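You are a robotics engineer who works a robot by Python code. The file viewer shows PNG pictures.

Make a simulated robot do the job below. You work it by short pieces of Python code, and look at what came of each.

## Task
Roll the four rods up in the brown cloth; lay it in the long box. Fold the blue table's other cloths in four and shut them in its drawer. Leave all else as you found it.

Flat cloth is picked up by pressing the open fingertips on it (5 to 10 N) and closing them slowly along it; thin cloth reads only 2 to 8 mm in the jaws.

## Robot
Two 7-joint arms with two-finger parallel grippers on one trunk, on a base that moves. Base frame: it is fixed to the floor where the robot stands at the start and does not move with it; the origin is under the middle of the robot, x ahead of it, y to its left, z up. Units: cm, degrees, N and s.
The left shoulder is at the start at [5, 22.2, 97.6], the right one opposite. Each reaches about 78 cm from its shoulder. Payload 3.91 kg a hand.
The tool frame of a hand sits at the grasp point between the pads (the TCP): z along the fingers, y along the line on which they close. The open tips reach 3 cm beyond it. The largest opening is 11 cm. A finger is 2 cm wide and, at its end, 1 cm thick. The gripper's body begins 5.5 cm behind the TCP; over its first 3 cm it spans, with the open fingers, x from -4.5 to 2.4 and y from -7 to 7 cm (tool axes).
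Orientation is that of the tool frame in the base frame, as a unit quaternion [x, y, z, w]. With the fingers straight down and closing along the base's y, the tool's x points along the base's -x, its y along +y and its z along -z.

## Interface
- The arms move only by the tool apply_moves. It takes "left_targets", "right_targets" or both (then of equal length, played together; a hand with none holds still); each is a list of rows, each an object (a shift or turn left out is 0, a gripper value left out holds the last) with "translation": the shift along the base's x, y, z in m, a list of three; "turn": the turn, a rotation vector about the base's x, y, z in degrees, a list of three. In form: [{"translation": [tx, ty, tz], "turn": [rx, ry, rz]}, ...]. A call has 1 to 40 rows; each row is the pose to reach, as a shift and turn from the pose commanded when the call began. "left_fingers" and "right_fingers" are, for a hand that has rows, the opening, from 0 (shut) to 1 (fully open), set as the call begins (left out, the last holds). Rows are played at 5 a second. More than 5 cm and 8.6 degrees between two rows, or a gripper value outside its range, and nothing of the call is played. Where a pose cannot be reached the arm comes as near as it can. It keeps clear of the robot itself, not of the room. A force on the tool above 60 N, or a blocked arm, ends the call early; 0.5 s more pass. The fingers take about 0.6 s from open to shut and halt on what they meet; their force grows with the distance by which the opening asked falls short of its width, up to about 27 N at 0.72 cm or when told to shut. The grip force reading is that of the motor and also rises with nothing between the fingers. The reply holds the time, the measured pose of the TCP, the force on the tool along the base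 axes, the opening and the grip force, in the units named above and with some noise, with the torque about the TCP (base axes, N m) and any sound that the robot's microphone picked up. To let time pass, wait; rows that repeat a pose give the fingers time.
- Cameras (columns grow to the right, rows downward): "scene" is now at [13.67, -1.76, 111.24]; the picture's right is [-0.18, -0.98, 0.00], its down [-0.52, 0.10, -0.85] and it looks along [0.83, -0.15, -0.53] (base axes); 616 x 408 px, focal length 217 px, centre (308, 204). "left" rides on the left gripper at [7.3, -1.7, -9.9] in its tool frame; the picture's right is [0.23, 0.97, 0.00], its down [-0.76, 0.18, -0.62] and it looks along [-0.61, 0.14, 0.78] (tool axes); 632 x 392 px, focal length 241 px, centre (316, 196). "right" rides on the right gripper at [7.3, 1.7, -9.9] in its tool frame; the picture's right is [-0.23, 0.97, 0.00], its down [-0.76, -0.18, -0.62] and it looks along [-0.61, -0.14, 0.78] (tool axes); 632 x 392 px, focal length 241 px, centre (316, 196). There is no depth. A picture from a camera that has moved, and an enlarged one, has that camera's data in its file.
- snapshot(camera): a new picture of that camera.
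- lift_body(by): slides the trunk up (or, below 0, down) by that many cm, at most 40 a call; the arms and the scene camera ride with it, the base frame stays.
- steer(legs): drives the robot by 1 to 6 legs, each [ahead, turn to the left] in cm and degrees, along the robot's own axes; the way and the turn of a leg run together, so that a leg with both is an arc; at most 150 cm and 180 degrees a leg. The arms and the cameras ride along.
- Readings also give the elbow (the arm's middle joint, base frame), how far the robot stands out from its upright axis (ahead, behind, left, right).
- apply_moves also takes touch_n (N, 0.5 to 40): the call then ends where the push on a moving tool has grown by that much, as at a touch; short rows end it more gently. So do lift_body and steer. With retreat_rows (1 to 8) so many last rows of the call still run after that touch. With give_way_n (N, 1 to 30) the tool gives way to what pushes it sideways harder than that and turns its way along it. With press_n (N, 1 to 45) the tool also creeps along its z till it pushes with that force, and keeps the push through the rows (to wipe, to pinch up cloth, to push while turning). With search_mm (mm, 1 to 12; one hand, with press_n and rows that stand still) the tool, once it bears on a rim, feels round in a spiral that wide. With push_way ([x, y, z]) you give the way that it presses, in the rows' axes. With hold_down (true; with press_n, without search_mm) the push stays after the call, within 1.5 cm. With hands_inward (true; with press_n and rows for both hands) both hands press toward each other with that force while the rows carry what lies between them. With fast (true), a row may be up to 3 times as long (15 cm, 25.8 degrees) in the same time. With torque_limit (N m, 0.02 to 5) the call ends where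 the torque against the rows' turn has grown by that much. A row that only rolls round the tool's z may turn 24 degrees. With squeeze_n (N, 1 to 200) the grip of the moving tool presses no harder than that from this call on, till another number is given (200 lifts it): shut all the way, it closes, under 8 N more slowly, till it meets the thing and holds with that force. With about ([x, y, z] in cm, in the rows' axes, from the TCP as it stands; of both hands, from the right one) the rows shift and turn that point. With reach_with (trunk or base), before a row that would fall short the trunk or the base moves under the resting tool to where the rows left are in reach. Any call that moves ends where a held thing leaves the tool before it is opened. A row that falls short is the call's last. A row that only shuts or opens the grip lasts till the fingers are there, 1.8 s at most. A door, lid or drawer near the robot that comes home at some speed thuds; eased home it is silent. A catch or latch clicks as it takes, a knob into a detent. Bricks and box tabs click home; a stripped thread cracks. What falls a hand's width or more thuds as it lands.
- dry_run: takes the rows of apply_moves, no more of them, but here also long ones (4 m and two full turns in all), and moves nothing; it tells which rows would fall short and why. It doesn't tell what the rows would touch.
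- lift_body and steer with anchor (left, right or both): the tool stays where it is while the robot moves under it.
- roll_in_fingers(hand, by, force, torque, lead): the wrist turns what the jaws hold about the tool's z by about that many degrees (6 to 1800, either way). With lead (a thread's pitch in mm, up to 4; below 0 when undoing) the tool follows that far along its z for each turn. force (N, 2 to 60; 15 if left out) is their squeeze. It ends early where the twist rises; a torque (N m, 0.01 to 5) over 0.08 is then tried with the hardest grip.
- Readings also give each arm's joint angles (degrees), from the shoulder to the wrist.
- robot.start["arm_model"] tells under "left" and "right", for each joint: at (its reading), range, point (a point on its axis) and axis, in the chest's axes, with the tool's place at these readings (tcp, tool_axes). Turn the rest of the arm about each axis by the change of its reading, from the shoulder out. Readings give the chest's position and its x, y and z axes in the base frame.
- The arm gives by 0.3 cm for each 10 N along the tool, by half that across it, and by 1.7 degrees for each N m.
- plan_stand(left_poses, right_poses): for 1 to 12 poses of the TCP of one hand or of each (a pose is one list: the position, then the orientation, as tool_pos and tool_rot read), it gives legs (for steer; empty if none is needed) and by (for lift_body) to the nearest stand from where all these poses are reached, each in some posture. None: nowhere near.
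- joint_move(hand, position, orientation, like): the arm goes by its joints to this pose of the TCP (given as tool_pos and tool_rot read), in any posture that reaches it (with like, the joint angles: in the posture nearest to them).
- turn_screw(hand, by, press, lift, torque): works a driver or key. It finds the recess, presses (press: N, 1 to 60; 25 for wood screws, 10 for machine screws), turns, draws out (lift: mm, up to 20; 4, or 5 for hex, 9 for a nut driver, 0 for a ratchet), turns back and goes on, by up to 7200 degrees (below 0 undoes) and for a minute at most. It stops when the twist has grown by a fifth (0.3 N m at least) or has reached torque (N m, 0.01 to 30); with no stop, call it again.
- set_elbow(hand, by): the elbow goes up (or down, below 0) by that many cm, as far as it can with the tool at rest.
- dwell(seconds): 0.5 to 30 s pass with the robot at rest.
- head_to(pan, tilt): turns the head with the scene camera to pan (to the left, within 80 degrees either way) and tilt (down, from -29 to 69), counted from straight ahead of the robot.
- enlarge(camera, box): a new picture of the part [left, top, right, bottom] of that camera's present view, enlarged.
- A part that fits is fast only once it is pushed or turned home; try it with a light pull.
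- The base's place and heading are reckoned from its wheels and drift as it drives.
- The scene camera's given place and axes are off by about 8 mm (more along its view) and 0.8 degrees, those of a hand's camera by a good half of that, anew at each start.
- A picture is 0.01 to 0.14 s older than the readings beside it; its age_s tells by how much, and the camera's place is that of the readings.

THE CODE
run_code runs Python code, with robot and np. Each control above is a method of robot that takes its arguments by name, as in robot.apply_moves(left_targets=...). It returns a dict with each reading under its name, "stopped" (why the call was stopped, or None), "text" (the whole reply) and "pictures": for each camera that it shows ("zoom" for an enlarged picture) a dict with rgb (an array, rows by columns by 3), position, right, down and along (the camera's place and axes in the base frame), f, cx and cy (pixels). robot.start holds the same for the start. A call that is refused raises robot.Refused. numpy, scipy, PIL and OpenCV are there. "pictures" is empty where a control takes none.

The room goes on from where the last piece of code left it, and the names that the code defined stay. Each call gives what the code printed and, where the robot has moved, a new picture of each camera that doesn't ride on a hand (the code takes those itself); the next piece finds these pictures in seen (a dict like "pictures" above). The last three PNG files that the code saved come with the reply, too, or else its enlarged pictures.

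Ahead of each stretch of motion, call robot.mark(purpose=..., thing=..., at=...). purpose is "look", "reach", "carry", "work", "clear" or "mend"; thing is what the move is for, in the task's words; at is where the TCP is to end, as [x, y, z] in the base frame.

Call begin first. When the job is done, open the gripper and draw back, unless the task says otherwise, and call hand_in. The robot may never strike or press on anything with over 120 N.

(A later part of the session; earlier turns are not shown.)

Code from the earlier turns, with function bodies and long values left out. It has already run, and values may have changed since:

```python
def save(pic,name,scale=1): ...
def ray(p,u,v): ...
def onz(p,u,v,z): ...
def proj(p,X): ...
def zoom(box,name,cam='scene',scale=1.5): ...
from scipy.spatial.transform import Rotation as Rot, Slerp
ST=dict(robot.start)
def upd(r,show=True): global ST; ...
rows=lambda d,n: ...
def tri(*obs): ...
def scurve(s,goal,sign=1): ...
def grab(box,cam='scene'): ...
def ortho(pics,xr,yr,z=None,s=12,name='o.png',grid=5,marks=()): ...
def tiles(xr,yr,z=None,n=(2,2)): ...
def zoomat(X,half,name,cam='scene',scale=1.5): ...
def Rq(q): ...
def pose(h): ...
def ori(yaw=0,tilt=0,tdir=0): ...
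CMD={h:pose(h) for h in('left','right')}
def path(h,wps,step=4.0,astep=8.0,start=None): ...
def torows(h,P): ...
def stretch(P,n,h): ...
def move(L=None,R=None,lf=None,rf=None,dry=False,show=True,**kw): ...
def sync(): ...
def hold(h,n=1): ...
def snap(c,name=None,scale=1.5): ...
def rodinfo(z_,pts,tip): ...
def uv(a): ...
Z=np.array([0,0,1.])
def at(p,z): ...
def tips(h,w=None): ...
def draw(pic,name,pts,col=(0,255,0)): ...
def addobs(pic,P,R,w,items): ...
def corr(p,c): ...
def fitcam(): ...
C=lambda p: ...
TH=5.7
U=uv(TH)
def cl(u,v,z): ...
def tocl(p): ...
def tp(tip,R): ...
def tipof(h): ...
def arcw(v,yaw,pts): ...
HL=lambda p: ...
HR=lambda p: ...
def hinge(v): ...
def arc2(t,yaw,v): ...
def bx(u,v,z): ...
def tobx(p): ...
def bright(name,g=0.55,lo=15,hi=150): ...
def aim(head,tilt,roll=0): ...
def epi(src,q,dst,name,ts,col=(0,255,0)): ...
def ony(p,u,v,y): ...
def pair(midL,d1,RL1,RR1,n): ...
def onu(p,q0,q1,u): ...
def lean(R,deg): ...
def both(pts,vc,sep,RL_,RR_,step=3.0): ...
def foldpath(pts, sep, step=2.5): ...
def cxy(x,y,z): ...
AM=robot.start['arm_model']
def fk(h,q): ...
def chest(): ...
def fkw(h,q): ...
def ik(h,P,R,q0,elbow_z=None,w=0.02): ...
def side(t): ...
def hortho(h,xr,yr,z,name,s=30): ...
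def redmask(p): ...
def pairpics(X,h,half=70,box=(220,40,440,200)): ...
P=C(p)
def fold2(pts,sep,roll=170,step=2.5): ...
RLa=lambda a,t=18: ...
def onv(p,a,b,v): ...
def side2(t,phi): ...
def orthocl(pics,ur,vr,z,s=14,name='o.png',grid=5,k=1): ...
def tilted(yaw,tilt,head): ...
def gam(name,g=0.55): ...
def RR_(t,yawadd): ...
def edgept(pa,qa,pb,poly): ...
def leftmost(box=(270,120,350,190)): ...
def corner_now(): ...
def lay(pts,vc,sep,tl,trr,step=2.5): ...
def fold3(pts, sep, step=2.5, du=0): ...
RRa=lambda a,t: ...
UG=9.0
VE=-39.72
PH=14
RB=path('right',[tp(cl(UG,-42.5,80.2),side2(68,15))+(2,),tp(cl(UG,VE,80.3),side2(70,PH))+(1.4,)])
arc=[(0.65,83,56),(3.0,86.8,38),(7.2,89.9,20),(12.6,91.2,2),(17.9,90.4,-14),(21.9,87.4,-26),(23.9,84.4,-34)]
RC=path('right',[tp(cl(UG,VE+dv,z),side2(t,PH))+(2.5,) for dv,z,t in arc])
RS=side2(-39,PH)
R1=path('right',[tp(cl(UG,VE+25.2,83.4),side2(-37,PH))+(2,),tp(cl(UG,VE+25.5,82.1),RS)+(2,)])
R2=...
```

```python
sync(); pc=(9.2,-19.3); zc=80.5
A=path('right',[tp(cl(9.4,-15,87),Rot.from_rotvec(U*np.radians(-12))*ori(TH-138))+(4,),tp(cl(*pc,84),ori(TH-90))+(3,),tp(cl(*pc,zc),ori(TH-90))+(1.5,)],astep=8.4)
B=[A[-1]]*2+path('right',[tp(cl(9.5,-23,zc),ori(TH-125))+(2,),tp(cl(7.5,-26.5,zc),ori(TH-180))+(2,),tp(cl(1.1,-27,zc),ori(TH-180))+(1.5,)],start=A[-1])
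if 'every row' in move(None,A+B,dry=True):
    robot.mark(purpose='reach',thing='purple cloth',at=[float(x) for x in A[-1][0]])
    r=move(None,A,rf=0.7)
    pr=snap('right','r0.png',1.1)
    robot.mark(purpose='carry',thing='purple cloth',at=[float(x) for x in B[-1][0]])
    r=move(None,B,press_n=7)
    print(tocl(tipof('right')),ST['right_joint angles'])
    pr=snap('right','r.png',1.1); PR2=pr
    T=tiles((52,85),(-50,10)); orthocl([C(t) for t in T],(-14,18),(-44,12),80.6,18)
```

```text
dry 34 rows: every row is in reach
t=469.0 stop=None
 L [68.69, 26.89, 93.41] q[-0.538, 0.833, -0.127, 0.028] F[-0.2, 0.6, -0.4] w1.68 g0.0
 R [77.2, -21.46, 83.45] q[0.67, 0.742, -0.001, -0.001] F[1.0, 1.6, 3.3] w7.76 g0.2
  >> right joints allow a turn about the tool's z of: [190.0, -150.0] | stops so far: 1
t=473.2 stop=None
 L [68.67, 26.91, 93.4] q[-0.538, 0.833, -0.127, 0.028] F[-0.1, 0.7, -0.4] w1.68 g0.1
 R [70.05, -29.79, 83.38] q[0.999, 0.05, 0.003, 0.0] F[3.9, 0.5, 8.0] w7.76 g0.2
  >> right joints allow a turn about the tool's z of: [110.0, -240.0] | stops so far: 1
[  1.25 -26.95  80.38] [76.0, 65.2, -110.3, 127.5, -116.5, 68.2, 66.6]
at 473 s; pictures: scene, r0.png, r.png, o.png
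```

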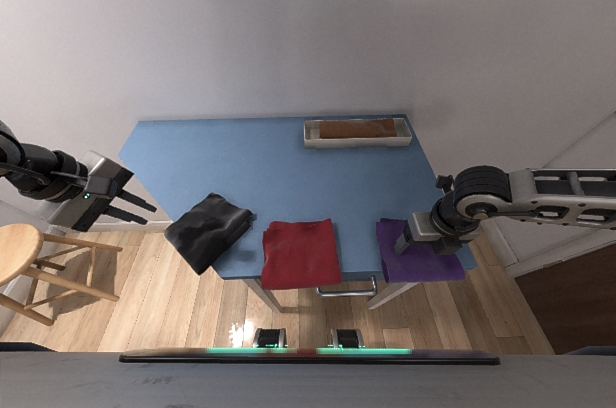

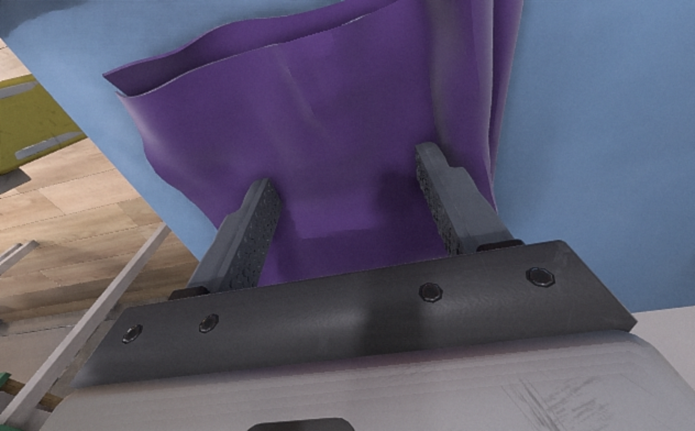

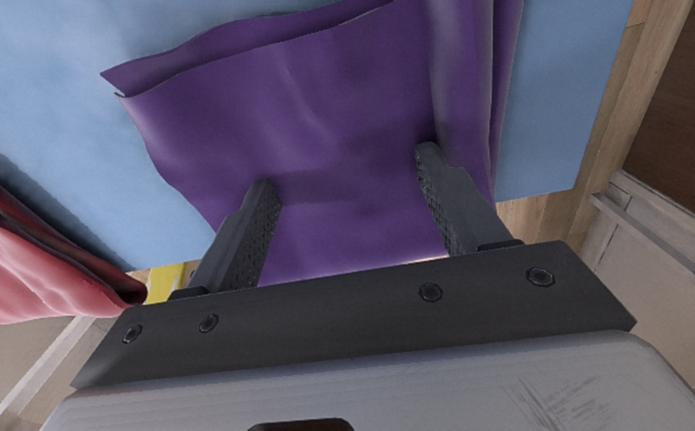

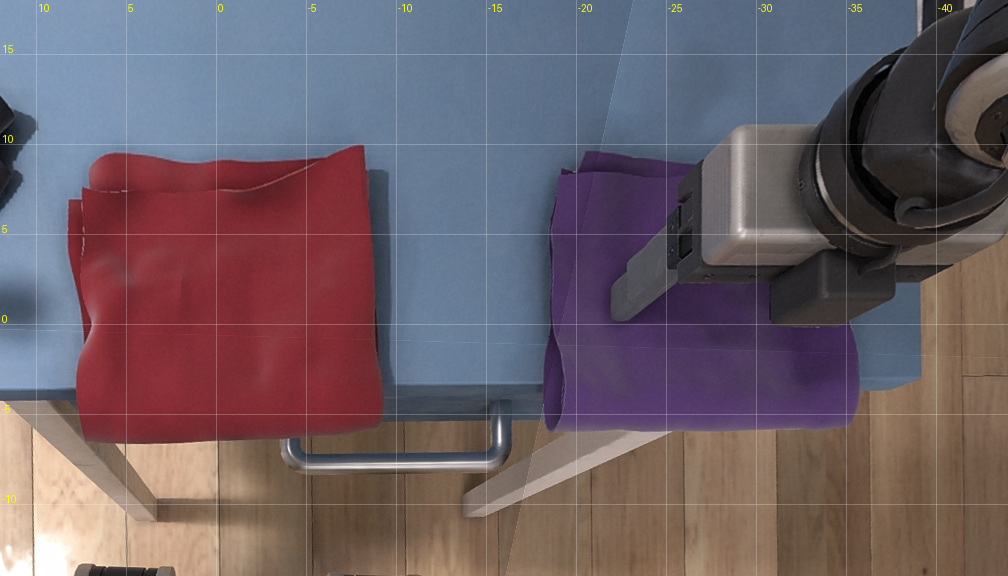

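```python
def camfrom(h,pos,q,sc):
    R=Rot.from_quat(q); s=1 if h=='left' else -1
    n=lambda v:np.array(v)/np.linalg.norm(v)
    return dict(position=np.array(pos)+R.apply([7.3,-1.7*s,-9.9]),right=R.apply(n([0.23*s,0.97,0])),down=R.apply(n([-0.76,0.18*s,-0.62])),along=R.apply(n([-0.61,0.14*s,0.78])),f=241*sc,cx=316*sc,cy=196*sc)
c384=camfrom('right',[81.93,-26.65,96.07],[0.543,0.498,0.498,-0.456],1.5)
c412=camfrom('left',[82.3,5.95,98.45],[0.567,-0.514,0.476,0.433],1.6)
c417=camfrom('right',[84.61,-16.13,125.86],[0.662,0.734,0.105,-0.112],1.0)
c339=camfrom('left',[63.0,-15.23,87.18],[-0.668,0.676,-0.309,0.04],1.5)
c453=camfrom('left',[65.51,-15.91,87.76],[0.676,-0.674,0.292,-0.049],1.4)
c320=camfrom('left',[79.2,-13.14,118.62],aim(TH-90,30).as_quat(),1.5)
rb=lambda X:(Rot.from_euler('z',-3.9,degrees=True).apply(X-np.array([38.5,-7.3,0]))).round(1)
for nm,obs in [('slots',[(c384,130,364),(c412,880,431),(c417,135,95)]),('left hip',[(c384,150,295),(c417,107,58)]),('right hip',[(c412,855,340),(c417,118,152)]),('right knee',[(c417,175,148),(c320,660,272),(c412,770,375)]),('left knee',[(c384,232,332),(c417,163,53)])]:
    X,e=tri(*obs); print(nm,rb(X),e)
# handle
S=snap('scene'); z1=zoomat(np.array([61,-14,72]),45,'z1.png'); Z1=C(z1)
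print(ST['stands out'])
```

```text
slots [ 2.8  0.2 80.4] 1.58
left hip [ 1.5  9.4 82.4] 0.12
right hip [ -1.8 -10.8  83. ] 2.72
right knee [  2.1 -12.4  71.7] 0.85
left knee [ 6.7 10.2 72.3] 1.41
[40.0, 29.0, 58.0, 55.0]
at 473 s; pictures: z1.png
```

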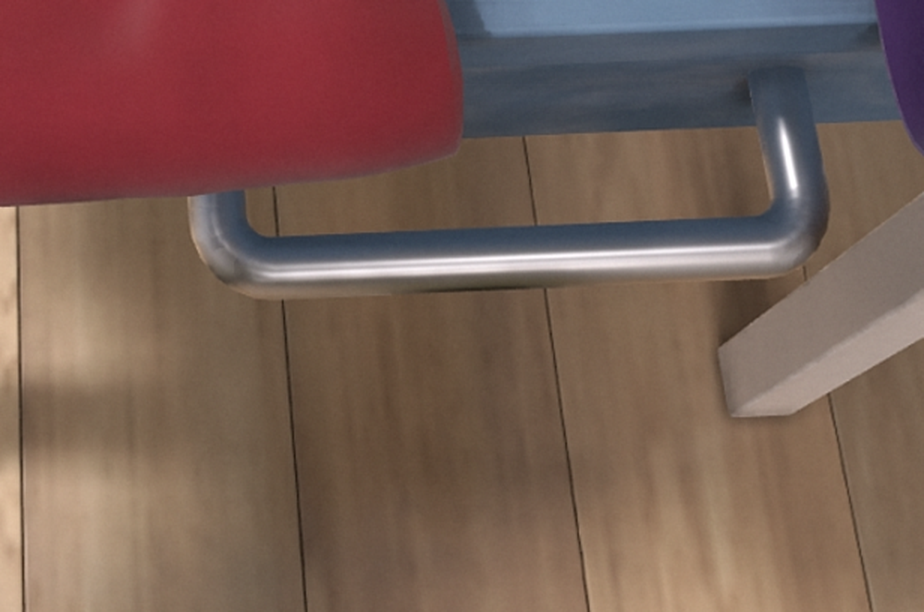

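```python
SS=C(snap('scene'))
print('knee',[ (rb(X),e) for X,e in [tri((c339,775,275),(c453,668,238),(SS,345,340))]])
X,e=tri((HL(c339),711,208),(HL(c453),589,173),(Z1,800,245)); print('handle right corner',tocl(X),e)
X,e=tri((HL(c453),547,162),(Z1,778,80)); print('right post foot',tocl(X),e)
X,e=tri((HL(c453),543,328),(Z1,228,262)); print('left corner',tocl(X),e)
for z_ in (70,71,72,73): print(z_,tocl(onz(Z1,500,258,z_)),tocl(onz(Z1,500,228,z_)),tocl(onz(Z1,500,289,z_)),tocl(onz(Z1,785,150,z_)),tocl(onz(Z1,215,215,z_)),tocl(onz(Z1,778,80,z_)))
print('table top edge',tocl(onz(Z1,650,32,80)),'under',tocl(onz(Z1,650,60,77.5)),'face bottom',[tocl(onz(Z1,650,130,z_)) for z_ in (64,66,68)])
```

```text
knee [(array([ 12.5, -11.3,  66.6]), 3.24)]
handle right corner [ -7.98 -15.55  85.73] 2.98
right post foot [ -2.09 -18.24  72.26] 0.22
left corner [-5.35 -4.8  69.6 ] 0.22
70 [ -5.73 -11.46  70.  ] [ -5.05 -11.55  70.  ] [ -6.43 -11.38  70.  ] [ -3.41 -18.87  70.  ] [-4.54 -4.6  70.  ] [ -1.7  -19.03  70.  ]
71 [ -5.92 -11.3   71.  ] [ -5.25 -11.38  71.  ] [ -6.61 -11.21  71.  ] [ -3.64 -18.58  71.  ] [-4.76 -4.55 71.  ] [ -1.96 -18.73  71.  ]
72 [ -6.11 -11.13  72.  ] [ -5.45 -11.21  72.  ] [ -6.79 -11.04  72.  ] [ -3.87 -18.28  72.  ] [-4.97 -4.5  72.  ] [ -2.22 -18.43  72.  ]
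73 [ -6.3  -10.96  73.  ] [ -5.65 -11.04  73.  ] [ -6.97 -10.88  73.  ] [ -4.1  -17.98  73.  ] [-5.18 -4.45 73.  ] [ -2.48 -18.13  73.  ]
table top edge [ -3.23 -13.51  80.  ] under [ -3.14 -14.03  77.5 ] face bottom [array([ -1.39, -17.03,  64.  ]), array([ -1.87, -16.55,  66.  ]), array([ -2.35, -16.07,  68.  ])]
at 473 s; pictures: none, as the robot has not moved
```

```python
sync(); t0=tipof('right'); R0=CMD['right'][1]
A=path('right',[tp(t0+3.5*Z,R0)+(2,),tp(cl(2,-27,87),ori(TH-160))+(2.5,)])
robot.mark(purpose='clear',thing='purple cloth',at=[float(x) for x in A[-1][0]])
r=move(None,A,show=False); print(r['stopped'])
hb=np.array([np.cos(np.radians(3.9)),np.sin(np.radians(3.9)),0])
robot.mark(purpose='reach',thing='drawer',at=[float(x) for x in A[-1][0]-25*hb])
r=upd(robot.steer(legs=[[-25,0]])); sync()
print(ST['robot x, y, heading'],ST['chest position'],ST['stands out'],tocl(tipof('right')),tocl(tipof('left')))
ps=snap('scene','s.png',2); pr=snap('right','r.png',1.3); pl=snap('left','l.png',1.3)
```

```text
None
t=476.7 stop=None
 L [43.7, 25.15, 93.42] q[-0.54, 0.832, -0.127, 0.028] F[0.3, 2.1, -0.5] w1.68 g0.1
 R [45.86, -31.63, 89.76] q[0.975, 0.224, -0.002, 0.001] F[0.9, 0.5, 2.4] w7.72 g0.1
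[13.74, -9.01, 3.7] [13.57, -9.17, 117.91] [40.0, 29.0, 58.0, 56.0] [-23.03 -26.38  86.76] [-19.04  29.75  90.52]
at 477 s; pictures: scene, s.png, r.png, l.png
```

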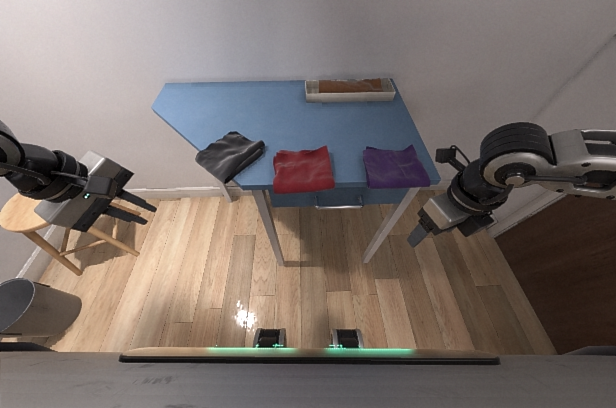

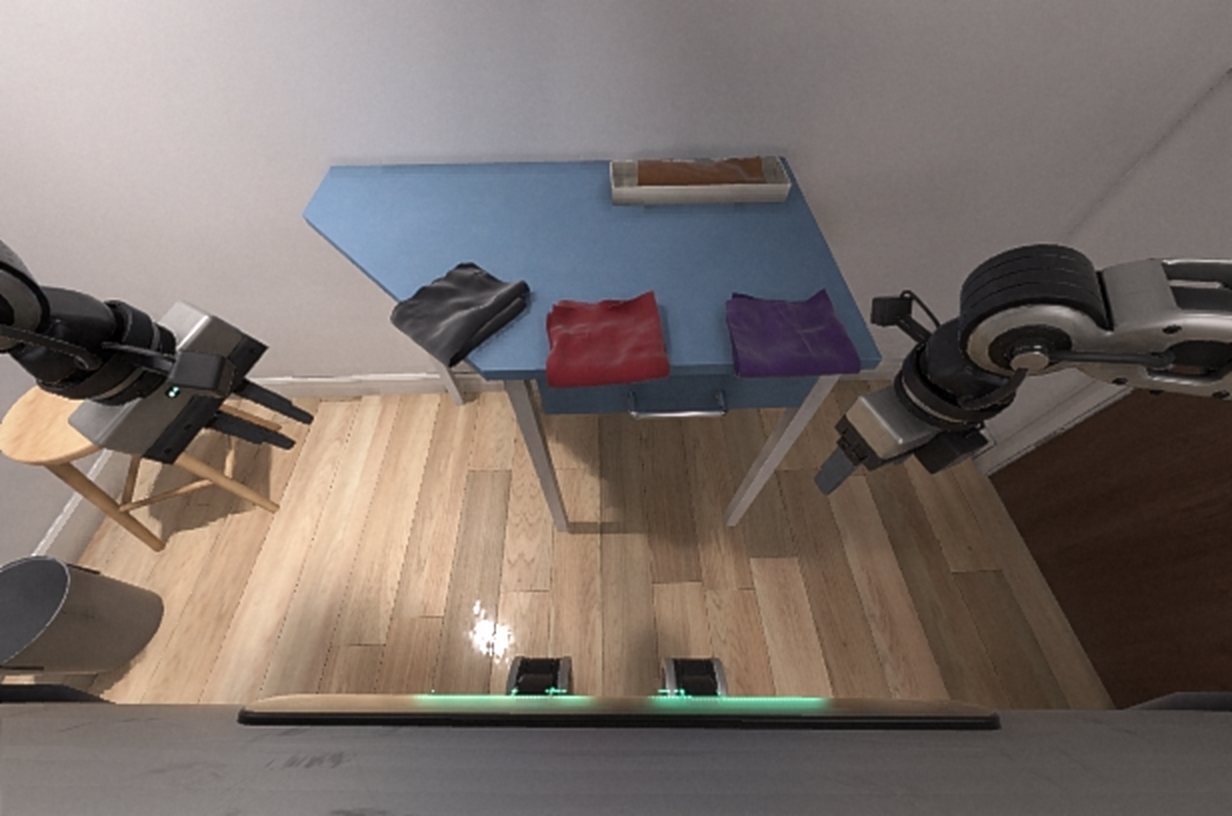

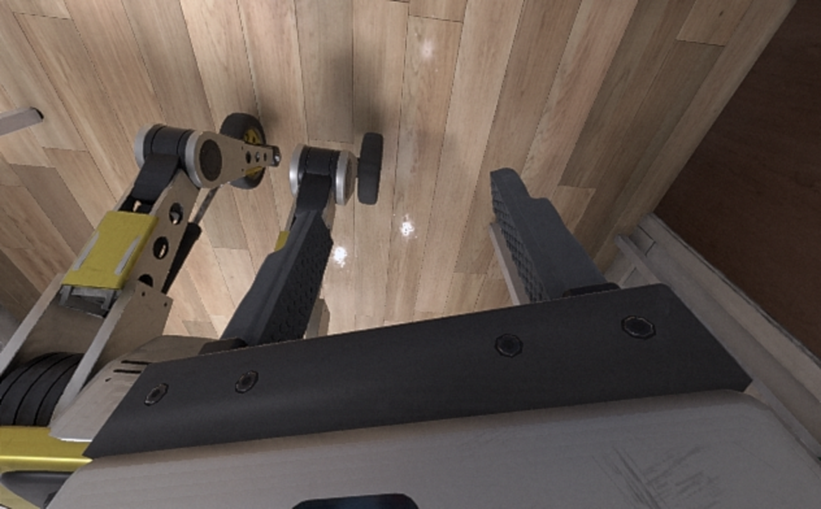

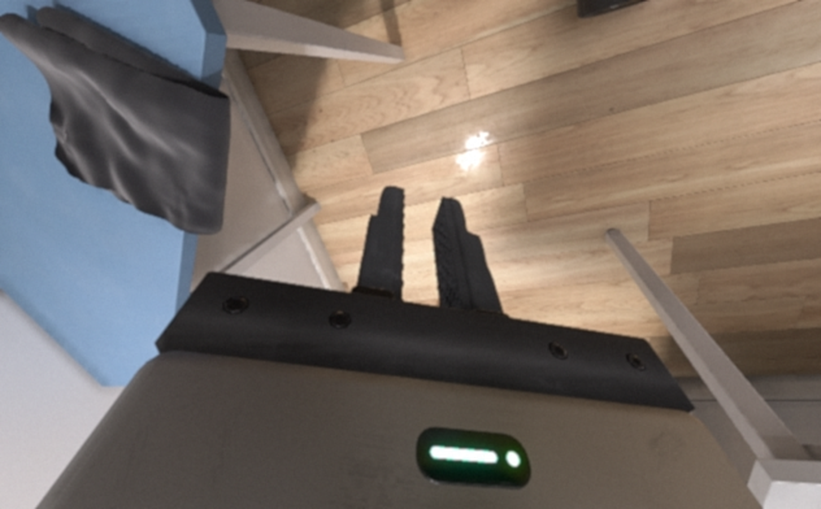

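```python
Zold=Z1
z2=zoom([230,165,450,225],'z2.png','scene',2.0); Z2=C(z2); gam('z2.png',0.7)
z3=zoom([300,178,380,218],'z3.png','scene',1.6); Z3=C(z3); gam('z3.png',0.7)
PS=C(ps)
X,e=tri((HR(pr),322,175),(PS,692,680)); print('knee',(Rot.from_euler('z',-3.7,degrees=True).apply(X-np.array([13.6,-9.17,0]))).round(1),e)
```

```text
knee [ 13.1 -11.9  48.6] 0.42
at 477 s; pictures: z2.png, z3.png
```

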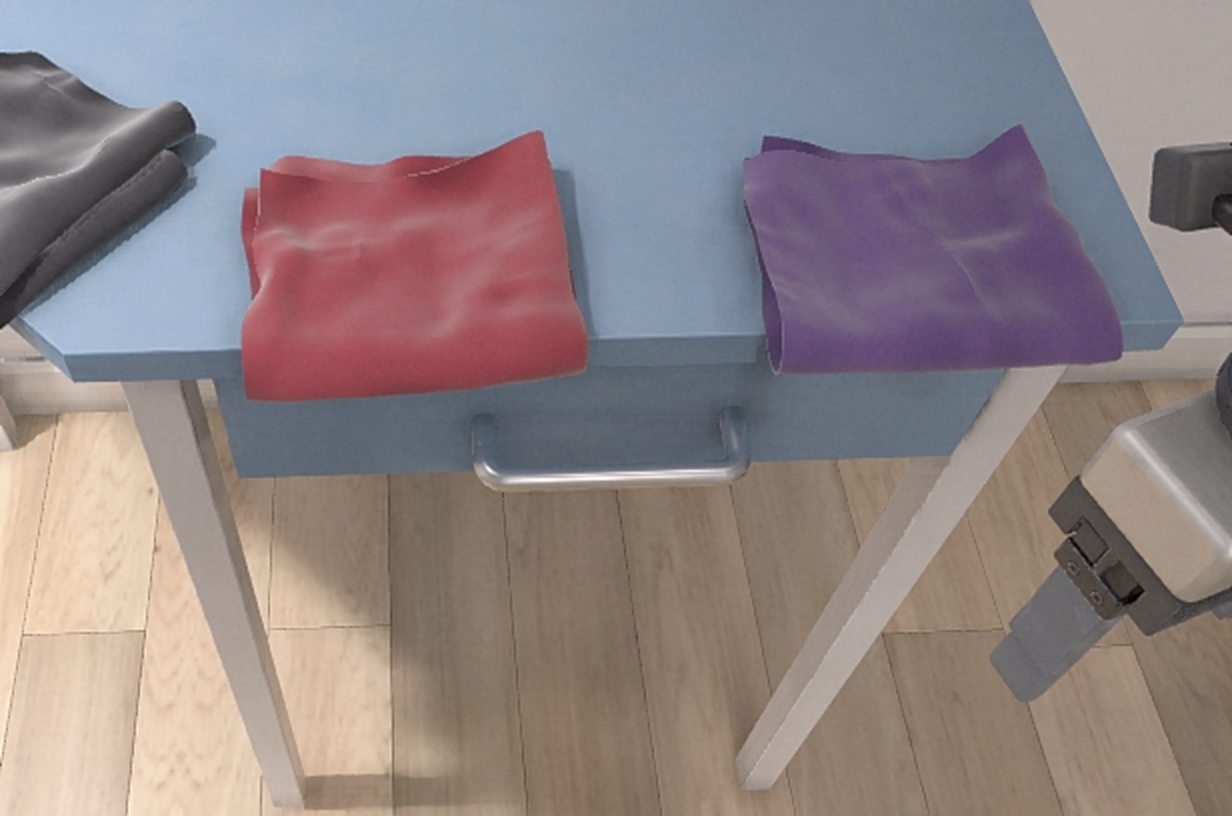

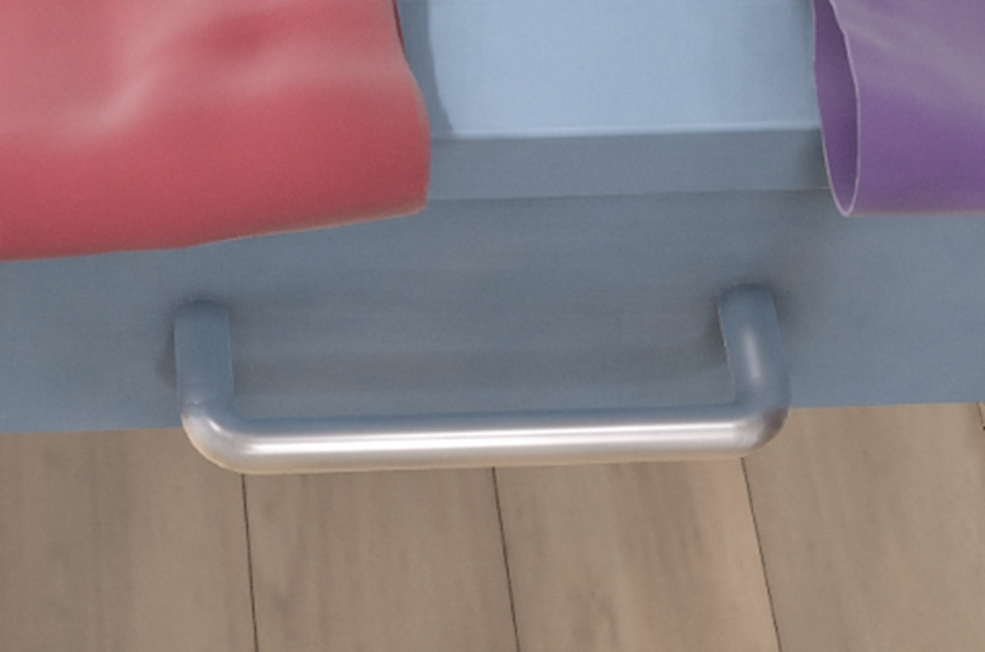

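```python
print('corners now',tocl(onz(Z2,65,353,80)),tocl(onz(Z2,1181,318,80)),' mid edge',tocl(onz(Z3,620,130,80)))
print('corners before',tocl(onz(P,445,556,80)),tocl(onz(P,953,534,80)))
X,e=tri((Zold,500,258),(Z3,490,439)); print('bar',tocl(X),e)
X,e=tri((Zold,800,245),(Z3,762,425)); print('bar right',tocl(X),e)
X,e=tri((Zold,228,262),(Z3,212,440)); print('bar left',tocl(X),e)
X,e=tri((Zold,778,80),(Z3,746,303)); print('foot',tocl(X),e)
for u_ in(-2.0,-2.4):
    print('face',u_,[tocl(onu(Z2,*q,u_)) for q in [(240,478),(950,456),(215,380),(1003,370)]])
print('red spine',[tocl(onz(Z2,*q,79.3)) for q in [(250,398),(420,392),(585,370)]],'purple',[tocl(onz(Z2,*q,79.6)) for q in [(778,373),(950,366),(1120,357)]])
```

```text
corners now [-3.48 16.35 80.  ] [ -2.69 -39.77  80.  ]  mid edge [ -3.15 -13.97  80.  ]
corners before [-3.73 16.06 80.  ] [ -2.96 -39.14  80.  ]
bar [ -6.03 -11.47  71.51] 0.26
bar right [ -5.99 -18.36  71.83] 0.09
bar left [-5.96 -4.8  71.66] 0.03
foot [ -2.11 -18.63  71.58] 0.08
face -2.0 [array([-2.  ,  9.69, 65.89]), array([ -2.  , -32.92,  66.62]), array([-2.  ,  9.71, 75.61]), array([ -2.  , -32.83,  75.05])]
face -2.4 [array([-2.4 ,  9.58, 66.52]), array([ -2.4 , -32.6 ,  67.23]), array([-2.4 ,  9.6 , 76.13]), array([ -2.4 , -32.51,  75.58])]
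red spine [array([-5.97,  7.14, 79.3 ]), array([-5.82, -1.2 , 79.3 ]), array([-4.67, -9.45, 79.3 ])] purple [array([ -5.34, -18.91,  79.6 ]), array([ -5.12, -27.52,  79.6 ]), array([ -4.78, -36.14,  79.6 ])]
at 477 s; pictures: none, as the robot has not moved
```

```python
sync()
DA=np.radians(TH+0.85); UD=np.array([np.cos(DA),np.sin(DA),0]); VD=np.array([-np.sin(DA),np.cos(DA),0])
def HR_(a,yaw=-90): return Rot.from_rotvec(-VD*np.radians(a))*ori(TH+0.85+yaw)
BAR=cl(-5.9,-12.6,71.6)
def barpose(D,a,back=0,ins=1.6): 
    R=HR_(a); return tp(BAR-D*UD+(ins-back)*R.apply([0,0,1]),R)
A=path('right',[tp(cl(-17,-19,81),Rot.from_rotvec(-VD*np.radians(28))*ori(TH-122))+(3,),barpose(0,55,6)+(3,)],astep=8.4)
A2=path('right',[barpose(0,55,0)+(1.5,)],start=A[-1])
Pl=path('right',[barpose(4,53)+(1.2,),barpose(12,35)+(2,),barpose(20,20)+(2,),barpose(28,8)+(2,)],start=A2[-1])
print(len(A),len(A2),len(Pl)); t=move(None,A+A2+Pl,dry=True)
```

```text
12 4 16
dry 32 rows: right hand would fall short: row 9, 10, 11, 12, 13, 14, 15, 16, 17, 18, 19, 20, 21, 22, 23, 24, 32 (row 9: joint 3, 5 at its end (1 is at the shoulder); short by 1.0 cm and 4.0 degrees; the last pose is in reach with the trunk moved by -10.0 cm; with reach_with the robot looks for a place from which the rows are in reach)
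at 477 s; pictures: scene
```

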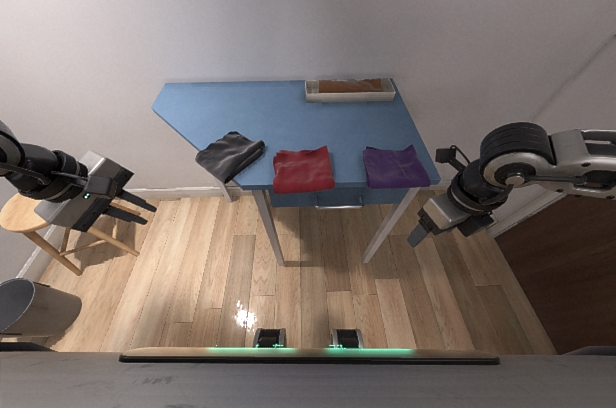

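```python
print(ST['right_joint angles'],ST['left_joint angles'])
def HR_(a,ti): return Rot.from_rotvec(-VD*np.radians(a))*aim(TH+0.85+90,ti)
BAR=cl(-5.9,-10.8,71.6)
def barpose(D,a,back=0,ins=1.6,ti=25): 
    R=HR_(a,ti); return tp(BAR-D*UD+(ins-back)*R.apply([0,0,1]),R)
for a0,ti in [(55,25),(48,25),(48,35)]:
    R1=HR_(a0,ti); Rm=Rot.from_rotvec((R1*CMD['right'][1].inv()).as_rotvec()*0.5)*CMD['right'][1]
    A=path('right',[tp(cl(-17,-19,81),Rm)+(3,),barpose(0,a0,6,ti=ti)+(3,)],astep=8.4)
    A2=path('right',[barpose(0,a0,0,ti=ti)+(1.5,)],start=A[-1])
    Pl=path('right',[barpose(4,a0-2,ti=ti)+(1.2,),barpose(12,33,ti=ti)+(2,),barpose(20,18,ti=ti)+(2,),barpose(28,5,ti=ti)+(2,)],start=A2[-1])
    print(a0,ti,len(A),len(A2),len(Pl)); t=move(None,A+A2+Pl,dry=True)
```

```text
[84.0, 68.5, -105.1, 132.1, -105.6, 76.7, 43.8] [108.1, 92.1, -121.8, 129.9, -96.6, 65.4, -80.1]
55 25 12 4 16
dry 32 rows: right hand would fall short: row 7, 8, 9, 10, 11, 12, 13, 14, 15, 16, 17, 18, 19, 20, 21, 22, 23, 32 (row 7: joint 5 at its end (1 is at the shoulder); short by 1.2 cm and 5.0 degrees; the last pose is in reach with the trunk moved by -10.0 cm; with reach_with the robot looks for a place from which the rows are in reach)
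48 25 12 4 16
dry 32 rows: right hand would fall short: row 8, 9, 10, 11, 12, 13, 14, 15, 16, 17, 32 (row 8: joint 5 at its end (1 is at the shoulder); short by 1.5 cm and 6.0 degrees; the last pose is in reach with the trunk moved by -10.0 cm; with reach_with the robot looks for a place from which the rows are in reach)
48 35 12 4 16
dry 32 rows: right hand would fall short: row 32 (row 32: the arm would meet the robot's body; short by 1.9 cm and 3.0 degrees; the last pose is in reach with the trunk moved by -10.0 cm; with reach_with the robot looks for a place from which the rows are in reach)
at 477 s; pictures: scene
```

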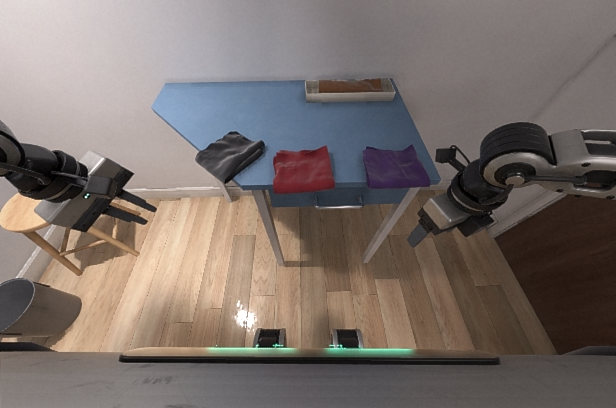

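```python
rng=np.random.default_rng(0)
def margin(h,q):
    lo,hi=np.array(AM[h]['range']).T; return np.minimum(q-lo,hi-q).min()
def sols(h,P_,R_,n=40):
    lo,hi=np.array(AM[h]['range']).T; out=[]
    for i in range(n):
        q,e=ik(h,P_,R_,rng.uniform(lo,hi),w=0.002)
        if e<0.1: out.append(q)
    return out
def follow(h,q,poses):
    qs=[]
    for P_,R_ in poses:
        q,e=ik(h,P_,R_,q,w=0.02); qs.append((q,e))
    return qs
BAR=cl(-5.9,-12.6,71.6)
def barpose(D,a,back=0,ins=1.6,yaw=-90): 
    R=Rot.from_rotvec(-VD*np.radians(a))*ori(TH+0.85+yaw); return tp(BAR-D*UD+(ins-back)*R.apply([0,0,1]),R)
for h in ('right','left'):
  for yaw in (-90,90):
    Pl=path(h,[barpose(0,58,0,yaw=yaw),barpose(4,55,yaw=yaw),barpose(12,35,yaw=yaw),barpose(20,18,yaw=yaw),barpose(27,2,yaw=yaw)],start=barpose(0,58,6,yaw=yaw))
    S_=sols(h,*barpose(0,58,6,yaw=yaw),30); res=[]
    for q in S_:
        f=follow(h,q,Pl); res.append((max(e for _,e in f),min(margin(h,x) for x,_ in f),q,f[-1][0]))
    res.sort(key=lambda x:(x[0]>0.3,-x[1]))
    print(h,yaw,len(S_))
    for e,m,q,q1 in res[:4]: print('  ',round(e,2),round(m),q.round().astype(int),q1.round().astype(int),fkw(h,q)[2][3].round(),fkw(h,q1)[2][3].round())
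```

```text
right -90 10
   0.0 20 [-16   1 -22 103 -34 -34 125] [-27   2 -24 123 -10 -95 109] [ 13. -31.  89.] [  8. -32.  91.]
   0.0 1 [-19  -7 -15 103 151  30 -69] [-31  -9 -18 123 163  92 -83] [ 12. -27.  89.] [  6. -27.  92.]
   0.0 0 [ 12  31 -65 103 -34 -60 172] [  4  35 -62 123  18 -91 155] [ 27. -44.  92.] [ 24. -46.  93.]
   0.0 0 [ 12  31 -65 103 -34 -60 172] [  4  35 -62 123  18 -91 155] [ 27. -44.  92.] [ 24. -46.  93.]
right 90 17
   0.0 21 [  40   34 -101  103  -25  -72   16] [  40   39 -101  123   31  -79    1] [ 37. -45.  98.] [ 36. -47.  99.]
   0.0 21 [ 38  34 -98 103 -26 -71  13] [ 37  40 -98 123  30 -81  -1] [ 37. -45.  97.] [ 35. -48.  98.]
   0.0 21 [ 38  34 -97 103 -26 -71  13] [ 36  40 -98 123  30 -81  -1] [ 37. -45.  97.] [ 35. -48.  98.]
   0.0 21 [ 27  34 -84 103 -30 -67   4] [ 24  40 -84 123  26 -85 -10] [ 33. -45.  95.] [ 31. -48.  96.]
left -90 20
   0.0 10 [ 29  -8 -87  68 -30 -79   5] [ 14  -8 -75  88   9 -98 -11] [32.  8. 93.] [25.  8. 90.]
   0.0 10 [ 28  -8 -85  68 -32 -78   4] [ 12  -8 -73  88   7 -98 -13] [31.  8. 92.] [24.  8. 89.]
   0.0 10 [ 26  -8 -82  68 -34 -77   2] [ 10  -9 -71  88   4 -99 -16] [30.  8. 92.] [23.  7. 89.]
   0.0 10 [  40   -9 -101   68  -16  -83   15] [ 26  -6 -87  88  24 -94   1] [36.  8. 95.] [31.  9. 92.]
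left 90 19
   0.0 5 [  50  -12 -115   68   -2  -84 -154] [  39   -6  -99   88   38  -88 -167] [39.  7. 99.] [36.  9. 95.]
   0.0 4 [  58  -17 -127   68   12  -84 -144] [  51  -10 -111   88   49  -79 -158] [ 41.   5. 102.] [40.  8. 99.]
   0.0 0 [  64  -21 -136   68 -159   82   42] [  58  -13 -118   88 -124   72   27] [ 42.   3. 104.] [ 41.   7. 102.]
   0.0 0 [  65  -23 -139   68 -156   81   45] [  59  -13 -118   88 -123   72   27] [ 42.   2. 105.] [ 42.   6. 102.]
at 477 s; pictures: none, as the robot has not moved
```

```python
q0=np.array(ST['right_joint angles']); 
for back in (6,9):
  Pp=barpose(0,58,back,yaw=90)
  for seed in ([45,38,-106,103,-22,-73,20],[58,45,-120,105,-15,-75,30]):
    q1,e=ik('right',*Pp,np.array(seed,float)); print(back,q1.round(),round(e,2))
    for f in np.linspace(0,1,9):
        p_,R_,pts=fkw('right',q0+(q1-q0)*f); print('   ',tocl(p_+R_.apply([0,0,3])).round(0),R_.apply([0,0,1]).round(2),'cam',tocl(p_+R_.apply([7.3,1.7,-9.9])).round(0))
```

```text
6 [  45.   33. -106.  103.  -23.  -74.   19.] 0.0
    [-23. -26.  87.] [-0.01 -0.   -1.  ] cam [-16. -25. 100.]
    [-24. -18.  85.] [-0.12  0.33 -0.94] cam [-16. -21.  97.]
    [-24. -10.  86.] [-0.14  0.62 -0.77] cam [-15. -18.  95.]
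    [-21.  -4.  88.] [-0.05  0.83 -0.56] cam [-14. -16.  94.]
    [-17.  -1.  88.] [ 0.14  0.91 -0.39] cam [-13. -15.  92.]
    [-13.  -1.  87.] [ 0.4   0.87 -0.3 ] cam [-13. -16.  89.]
    [-9. -3. 84.] [ 0.64  0.7  -0.31] cam [-14. -17.  85.]
    [-8. -7. 79.] [ 0.8   0.43 -0.41] cam [-17. -19.  82.]
    [-10. -13.  74.] [ 0.84  0.1  -0.53] cam [-21. -20.  79.]
6 [  55.   29. -119.  103.  -18.  -77.   28.] 0.0
    [-23. -26.  87.] [-0.01 -0.   -1.  ] cam [-16. -25. 100.]
    [-24. -17.  85.] [-0.13  0.33 -0.93] cam [-16. -21.  97.]
    [-24. -10.  86.] [-0.16  0.62 -0.77] cam [-15. -18.  95.]
    [-22.  -4.  87.] [-0.08  0.81 -0.57] cam [-15. -16.  93.]
    [-18.  -1.  87.] [ 0.12  0.9  -0.42] cam [-14. -15.  91.]
    [-13.  -1.  86.] [ 0.37  0.86 -0.35] cam [-14. -15.  88.]
    [-10.  -3.  82.] [ 0.61  0.7  -0.38] cam [-15. -17.  84.]
    [-8. -7. 78.] [ 0.78  0.43 -0.46] cam [-17. -19.  81.]
    [-10. -13.  74.] [ 0.84  0.1  -0.53] cam [-21. -20.  79.]
9 [  44.   35. -107.  110.  -24.  -78.   18.] 0.0
    [-23. -26.  87.] [-0.01 -0.   -1.  ] cam [-16. -25. 100.]
    [-24. -17.  85.] [-0.12  0.35 -0.93] cam [-16. -21.  97.]
    [-24.  -9.  87.] [-0.15  0.64 -0.75] cam [-16. -17.  96.]
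    [-22.  -4.  88.] [-0.06  0.84 -0.53] cam [-15. -15.  94.]
    [-19.  -1.  90.] [ 0.14  0.93 -0.35] cam [-15. -15.  92.]
    [-14.  -0.  89.] [ 0.4   0.88 -0.26] cam [-15. -15.  90.]
    [-11.  -3.  86.] [ 0.65  0.7  -0.29] cam [-16. -17.  86.]
    [-10.  -7.  81.] [ 0.81  0.43 -0.4 ] cam [-19. -19.  83.]
    [-12. -13.  76.] [ 0.84  0.1  -0.53] cam [-24. -20.  81.]
9 [  54.   31. -120.  110.  -19.  -82.   27.] 0.0
    [-23. -26.  87.] [-0.01 -0.   -1.  ] cam [-16. -25. 100.]
    [-25. -17.  85.] [-0.13  0.34 -0.93] cam [-16. -21.  97.]
    [-25.  -9.  86.] [-0.17  0.64 -0.75] cam [-16. -17.  95.]
    [-23.  -3.  88.] [-0.08  0.83 -0.54] cam [-16. -15.  94.]
    [-19.  -0.  89.] [ 0.12  0.92 -0.38] cam [-15. -14.  92.]
    [-15.  -0.  88.] [ 0.38  0.87 -0.32] cam [-15. -15.  89.]
    [-12.  -3.  84.] [ 0.62  0.7  -0.35] cam [-17. -17.  85.]
    [-10.  -7.  80.] [ 0.78  0.43 -0.44] cam [-20. -18.  83.]
    [-12. -13.  76.] [ 0.84  0.1  -0.53] cam [-24. -20.  81.]
at 477 s; pictures: none, as the robot has not moved
```

```python
Rj=Rot.from_rotvec(-VD*np.radians(52))*ori(TH+0.85+90); Pp=tp(cl(-17,-15,77),Rj)
q1,e=ik('right',*Pp,np.array([45,38,-106,110,-22,-78,20.])); print(q1.round(),e)
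print([tocl((lambda p_,R_,pts:p_+R_.apply([0,0,3]))(*fkw('right',q0+(q1-q0)*f))).round(0).tolist() for f in np.linspace(0,1,9)])
robot.mark(purpose='reach',thing='drawer',at=[float(x) for x in Pp[0]])
try:
    r=upd(robot.joint_move(hand='right',position=[float(x) for x in Pp[0]],orientation=[float(x) for x in Pp[1].as_quat()],like=[float(x) for x in q1])); sync()
    print(ST['right_joint angles'],ST['right_elbow'])
    pr=snap('right','r.png',1.5)
    A2=path('right',[barpose(0,58,6,yaw=90)+(2.5,),barpose(0,58,0,yaw=90)+(1.5,)])
    Pl=path('right',[barpose(4,55,yaw=90)+(1.2,),barpose(12,35,yaw=90)+(2,),barpose(20,18,yaw=90)+(2,),barpose(27,2,yaw=90)+(2,)],start=A2[-1])
    print(len(A2),len(Pl)); t=move(None,A2+Pl,dry=True)
except robot.Refused as ex: print('refused',ex)
```

```text
[  44.   42. -109.  122.  -21.  -82.   16.] 0.00016836341214976027
[[-23.0, -26.0, 87.0], [-25.0, -17.0, 86.0], [-26.0, -9.0, 87.0], [-25.0, -3.0, 90.0], [-21.0, -1.0, 92.0], [-17.0, -1.0, 91.0], [-14.0, -4.0, 87.0], [-14.0, -9.0, 82.0], [-17.0, -15.0, 77.0]]
t=480.9 stop=None
 L [43.67, 25.15, 93.4] q[-0.54, 0.832, -0.126, 0.027] F[0.1, 1.6, -1.3] w1.68 g0.0
 R [48.31, -19.99, 78.84] q[0.671, -0.598, 0.293, -0.327] F[0.1, 0.5, 0.9] w7.72 g0.1
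[42.0, 42.7, -106.8, 122.1, -21.7, -81.5, 14.1] [36.4, -48.7, 100.3]
8 16
dry 24 rows: right hand would fall short: row 24 (row 24: the arm would meet the robot's body; short by 0.7 cm and 2.0 degrees; the last pose is in reach with the trunk moved by -10.0 cm; with reach_with the robot looks for a place from which the rows are in reach)
at 481 s; pictures: scene, r.png
```

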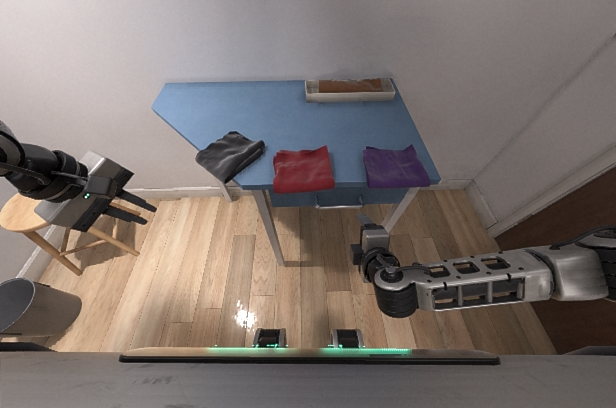

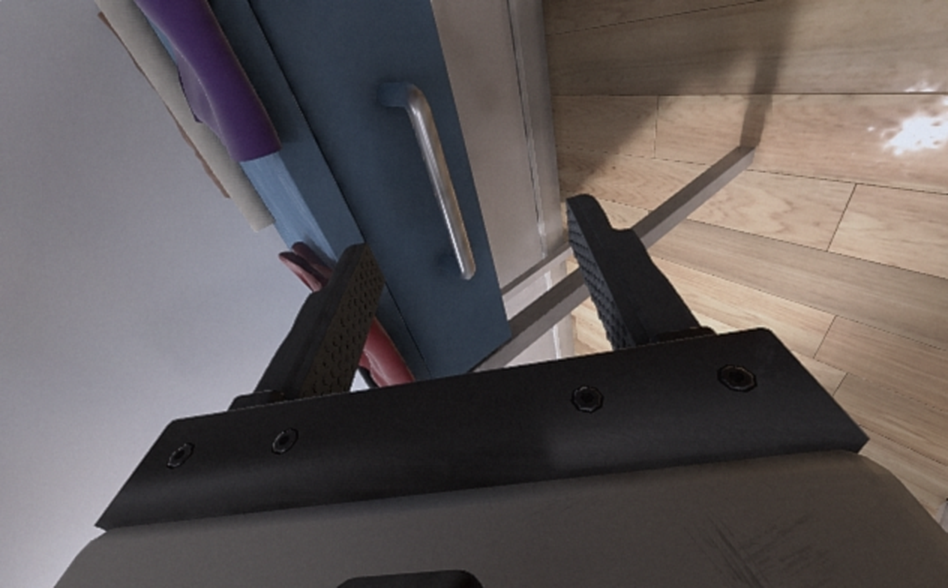

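```python
H=HR(pr)
X1,e=tri((H,416,98),(Z3,762,425)); print(tocl(X1),e)
X2,e=tri((H,468,272),(Z3,212,440)); print(tocl(X2),e)
c_=tocl(X1+(X2-X1)*0.35); print(c_)
BAR=cl(c_[0]-0.1,-13.8,c_[2])
A2=path('right',[barpose(0,58,5,yaw=90)+(2.5,),barpose(0,58,0,yaw=90)+(1.3,)])
if abs(c_[0]+5.9)<0.7 and abs(c_[2]-71.6)<0.8 and 'every row' in move(None,A2,dry=True):
    robot.mark(purpose='reach',thing='drawer',at=[float(x) for x in A2[-1][0]])
    r=move(None,A2,rf=0.3)
    pr=snap('right','r0.png',1.2)
    if not r['stopped']: r=move(None,hold('right',1),rf=0.0)
    pr=snap('right','r.png',1.2)
```

```text
[ -5.78 -18.56  71.56] 0.03
[-5.76 -4.86 71.38] 0.02
[ -5.77 -13.76  71.5 ]
dry 8 rows: every row is in reach
t=482.9 stop=None
 L [43.68, 25.16, 93.4] q[-0.54, 0.832, -0.127, 0.028] F[0.1, 1.8, -1.1] w1.68 g0.2
 R [60.53, -17.51, 72.24] q[0.652, -0.583, 0.323, -0.361] F[0.5, 1.5, 0.8] w3.32 g0.1
  >> right joints allow a turn about the tool's z of: [220.0, -220.0] | stops so far: 1
t=483.5 stop=None
 L [43.67, 25.15, 93.4] q[-0.54, 0.832, -0.127, 0.028] F[0.0, 1.8, -1.1] w1.68 g0.1
 R [60.52, -17.58, 72.26] q[0.652, -0.583, 0.323, -0.361] F[-0.2, 1.8, 0.8] w1.36 g27.6
  >> right joints allow a turn about the tool's z of: [220.0, -220.0] | stops so far: 1
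at 484 s; pictures: scene, r0.png, r.png
```

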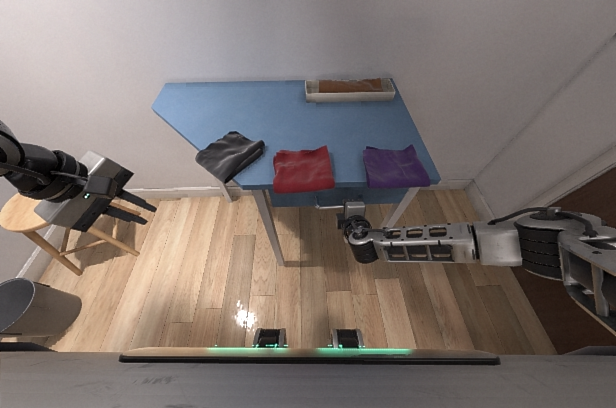

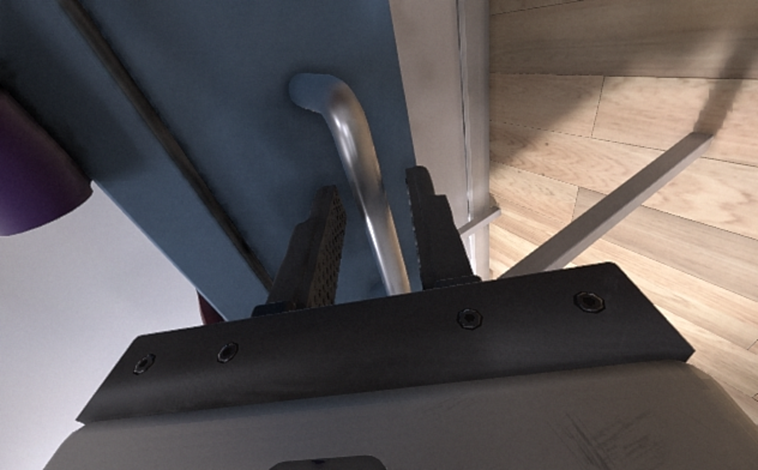

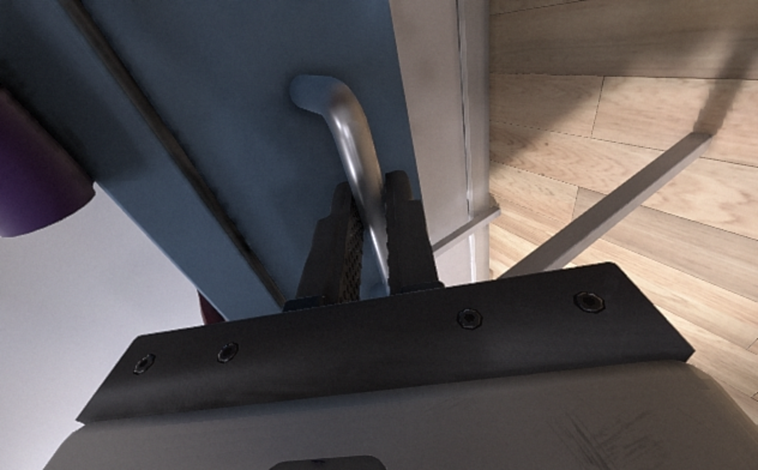

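```python
Pl=path('right',[barpose(1.6,58,yaw=90)+(0.8,),barpose(5,54,yaw=90)+(1.2,),barpose(12,36,yaw=90)+(1.8,),barpose(17,24,yaw=90)+(1.7,)])
robot.mark(purpose='work',thing='drawer',at=[float(x) for x in Pl[-1][0]])
if 'every row' in move(None,Pl,dry=True):
    r=move(None,Pl)
    print(ST['right_joint angles'])
    pr=snap('right','r.png',1.3)
    z2=zoom([220,150,460,310],'z2.png','scene',2.0); gam('z2.png',0.75)
```

```text
dry 12 rows: every row is in reach
t=486.3 stop=None
 L [43.7, 25.17, 93.37] q[-0.54, 0.832, -0.126, 0.027] F[-0.4, 1.7, -0.9] w1.68 g0.1
 R [45.08, -19.3, 73.13] q[0.729, -0.648, 0.147, -0.164] F[14.6, 2.5, 7.3] w1.36 g26.8
  >> right joints allow a turn about the tool's z of: [230.0, -210.0] | stops so far: 1
[46.1, 39.3, -105.6, 116.9, 10.4, -73.4, 6.9]
at 486 s; pictures: scene, r.png, z2.png
```

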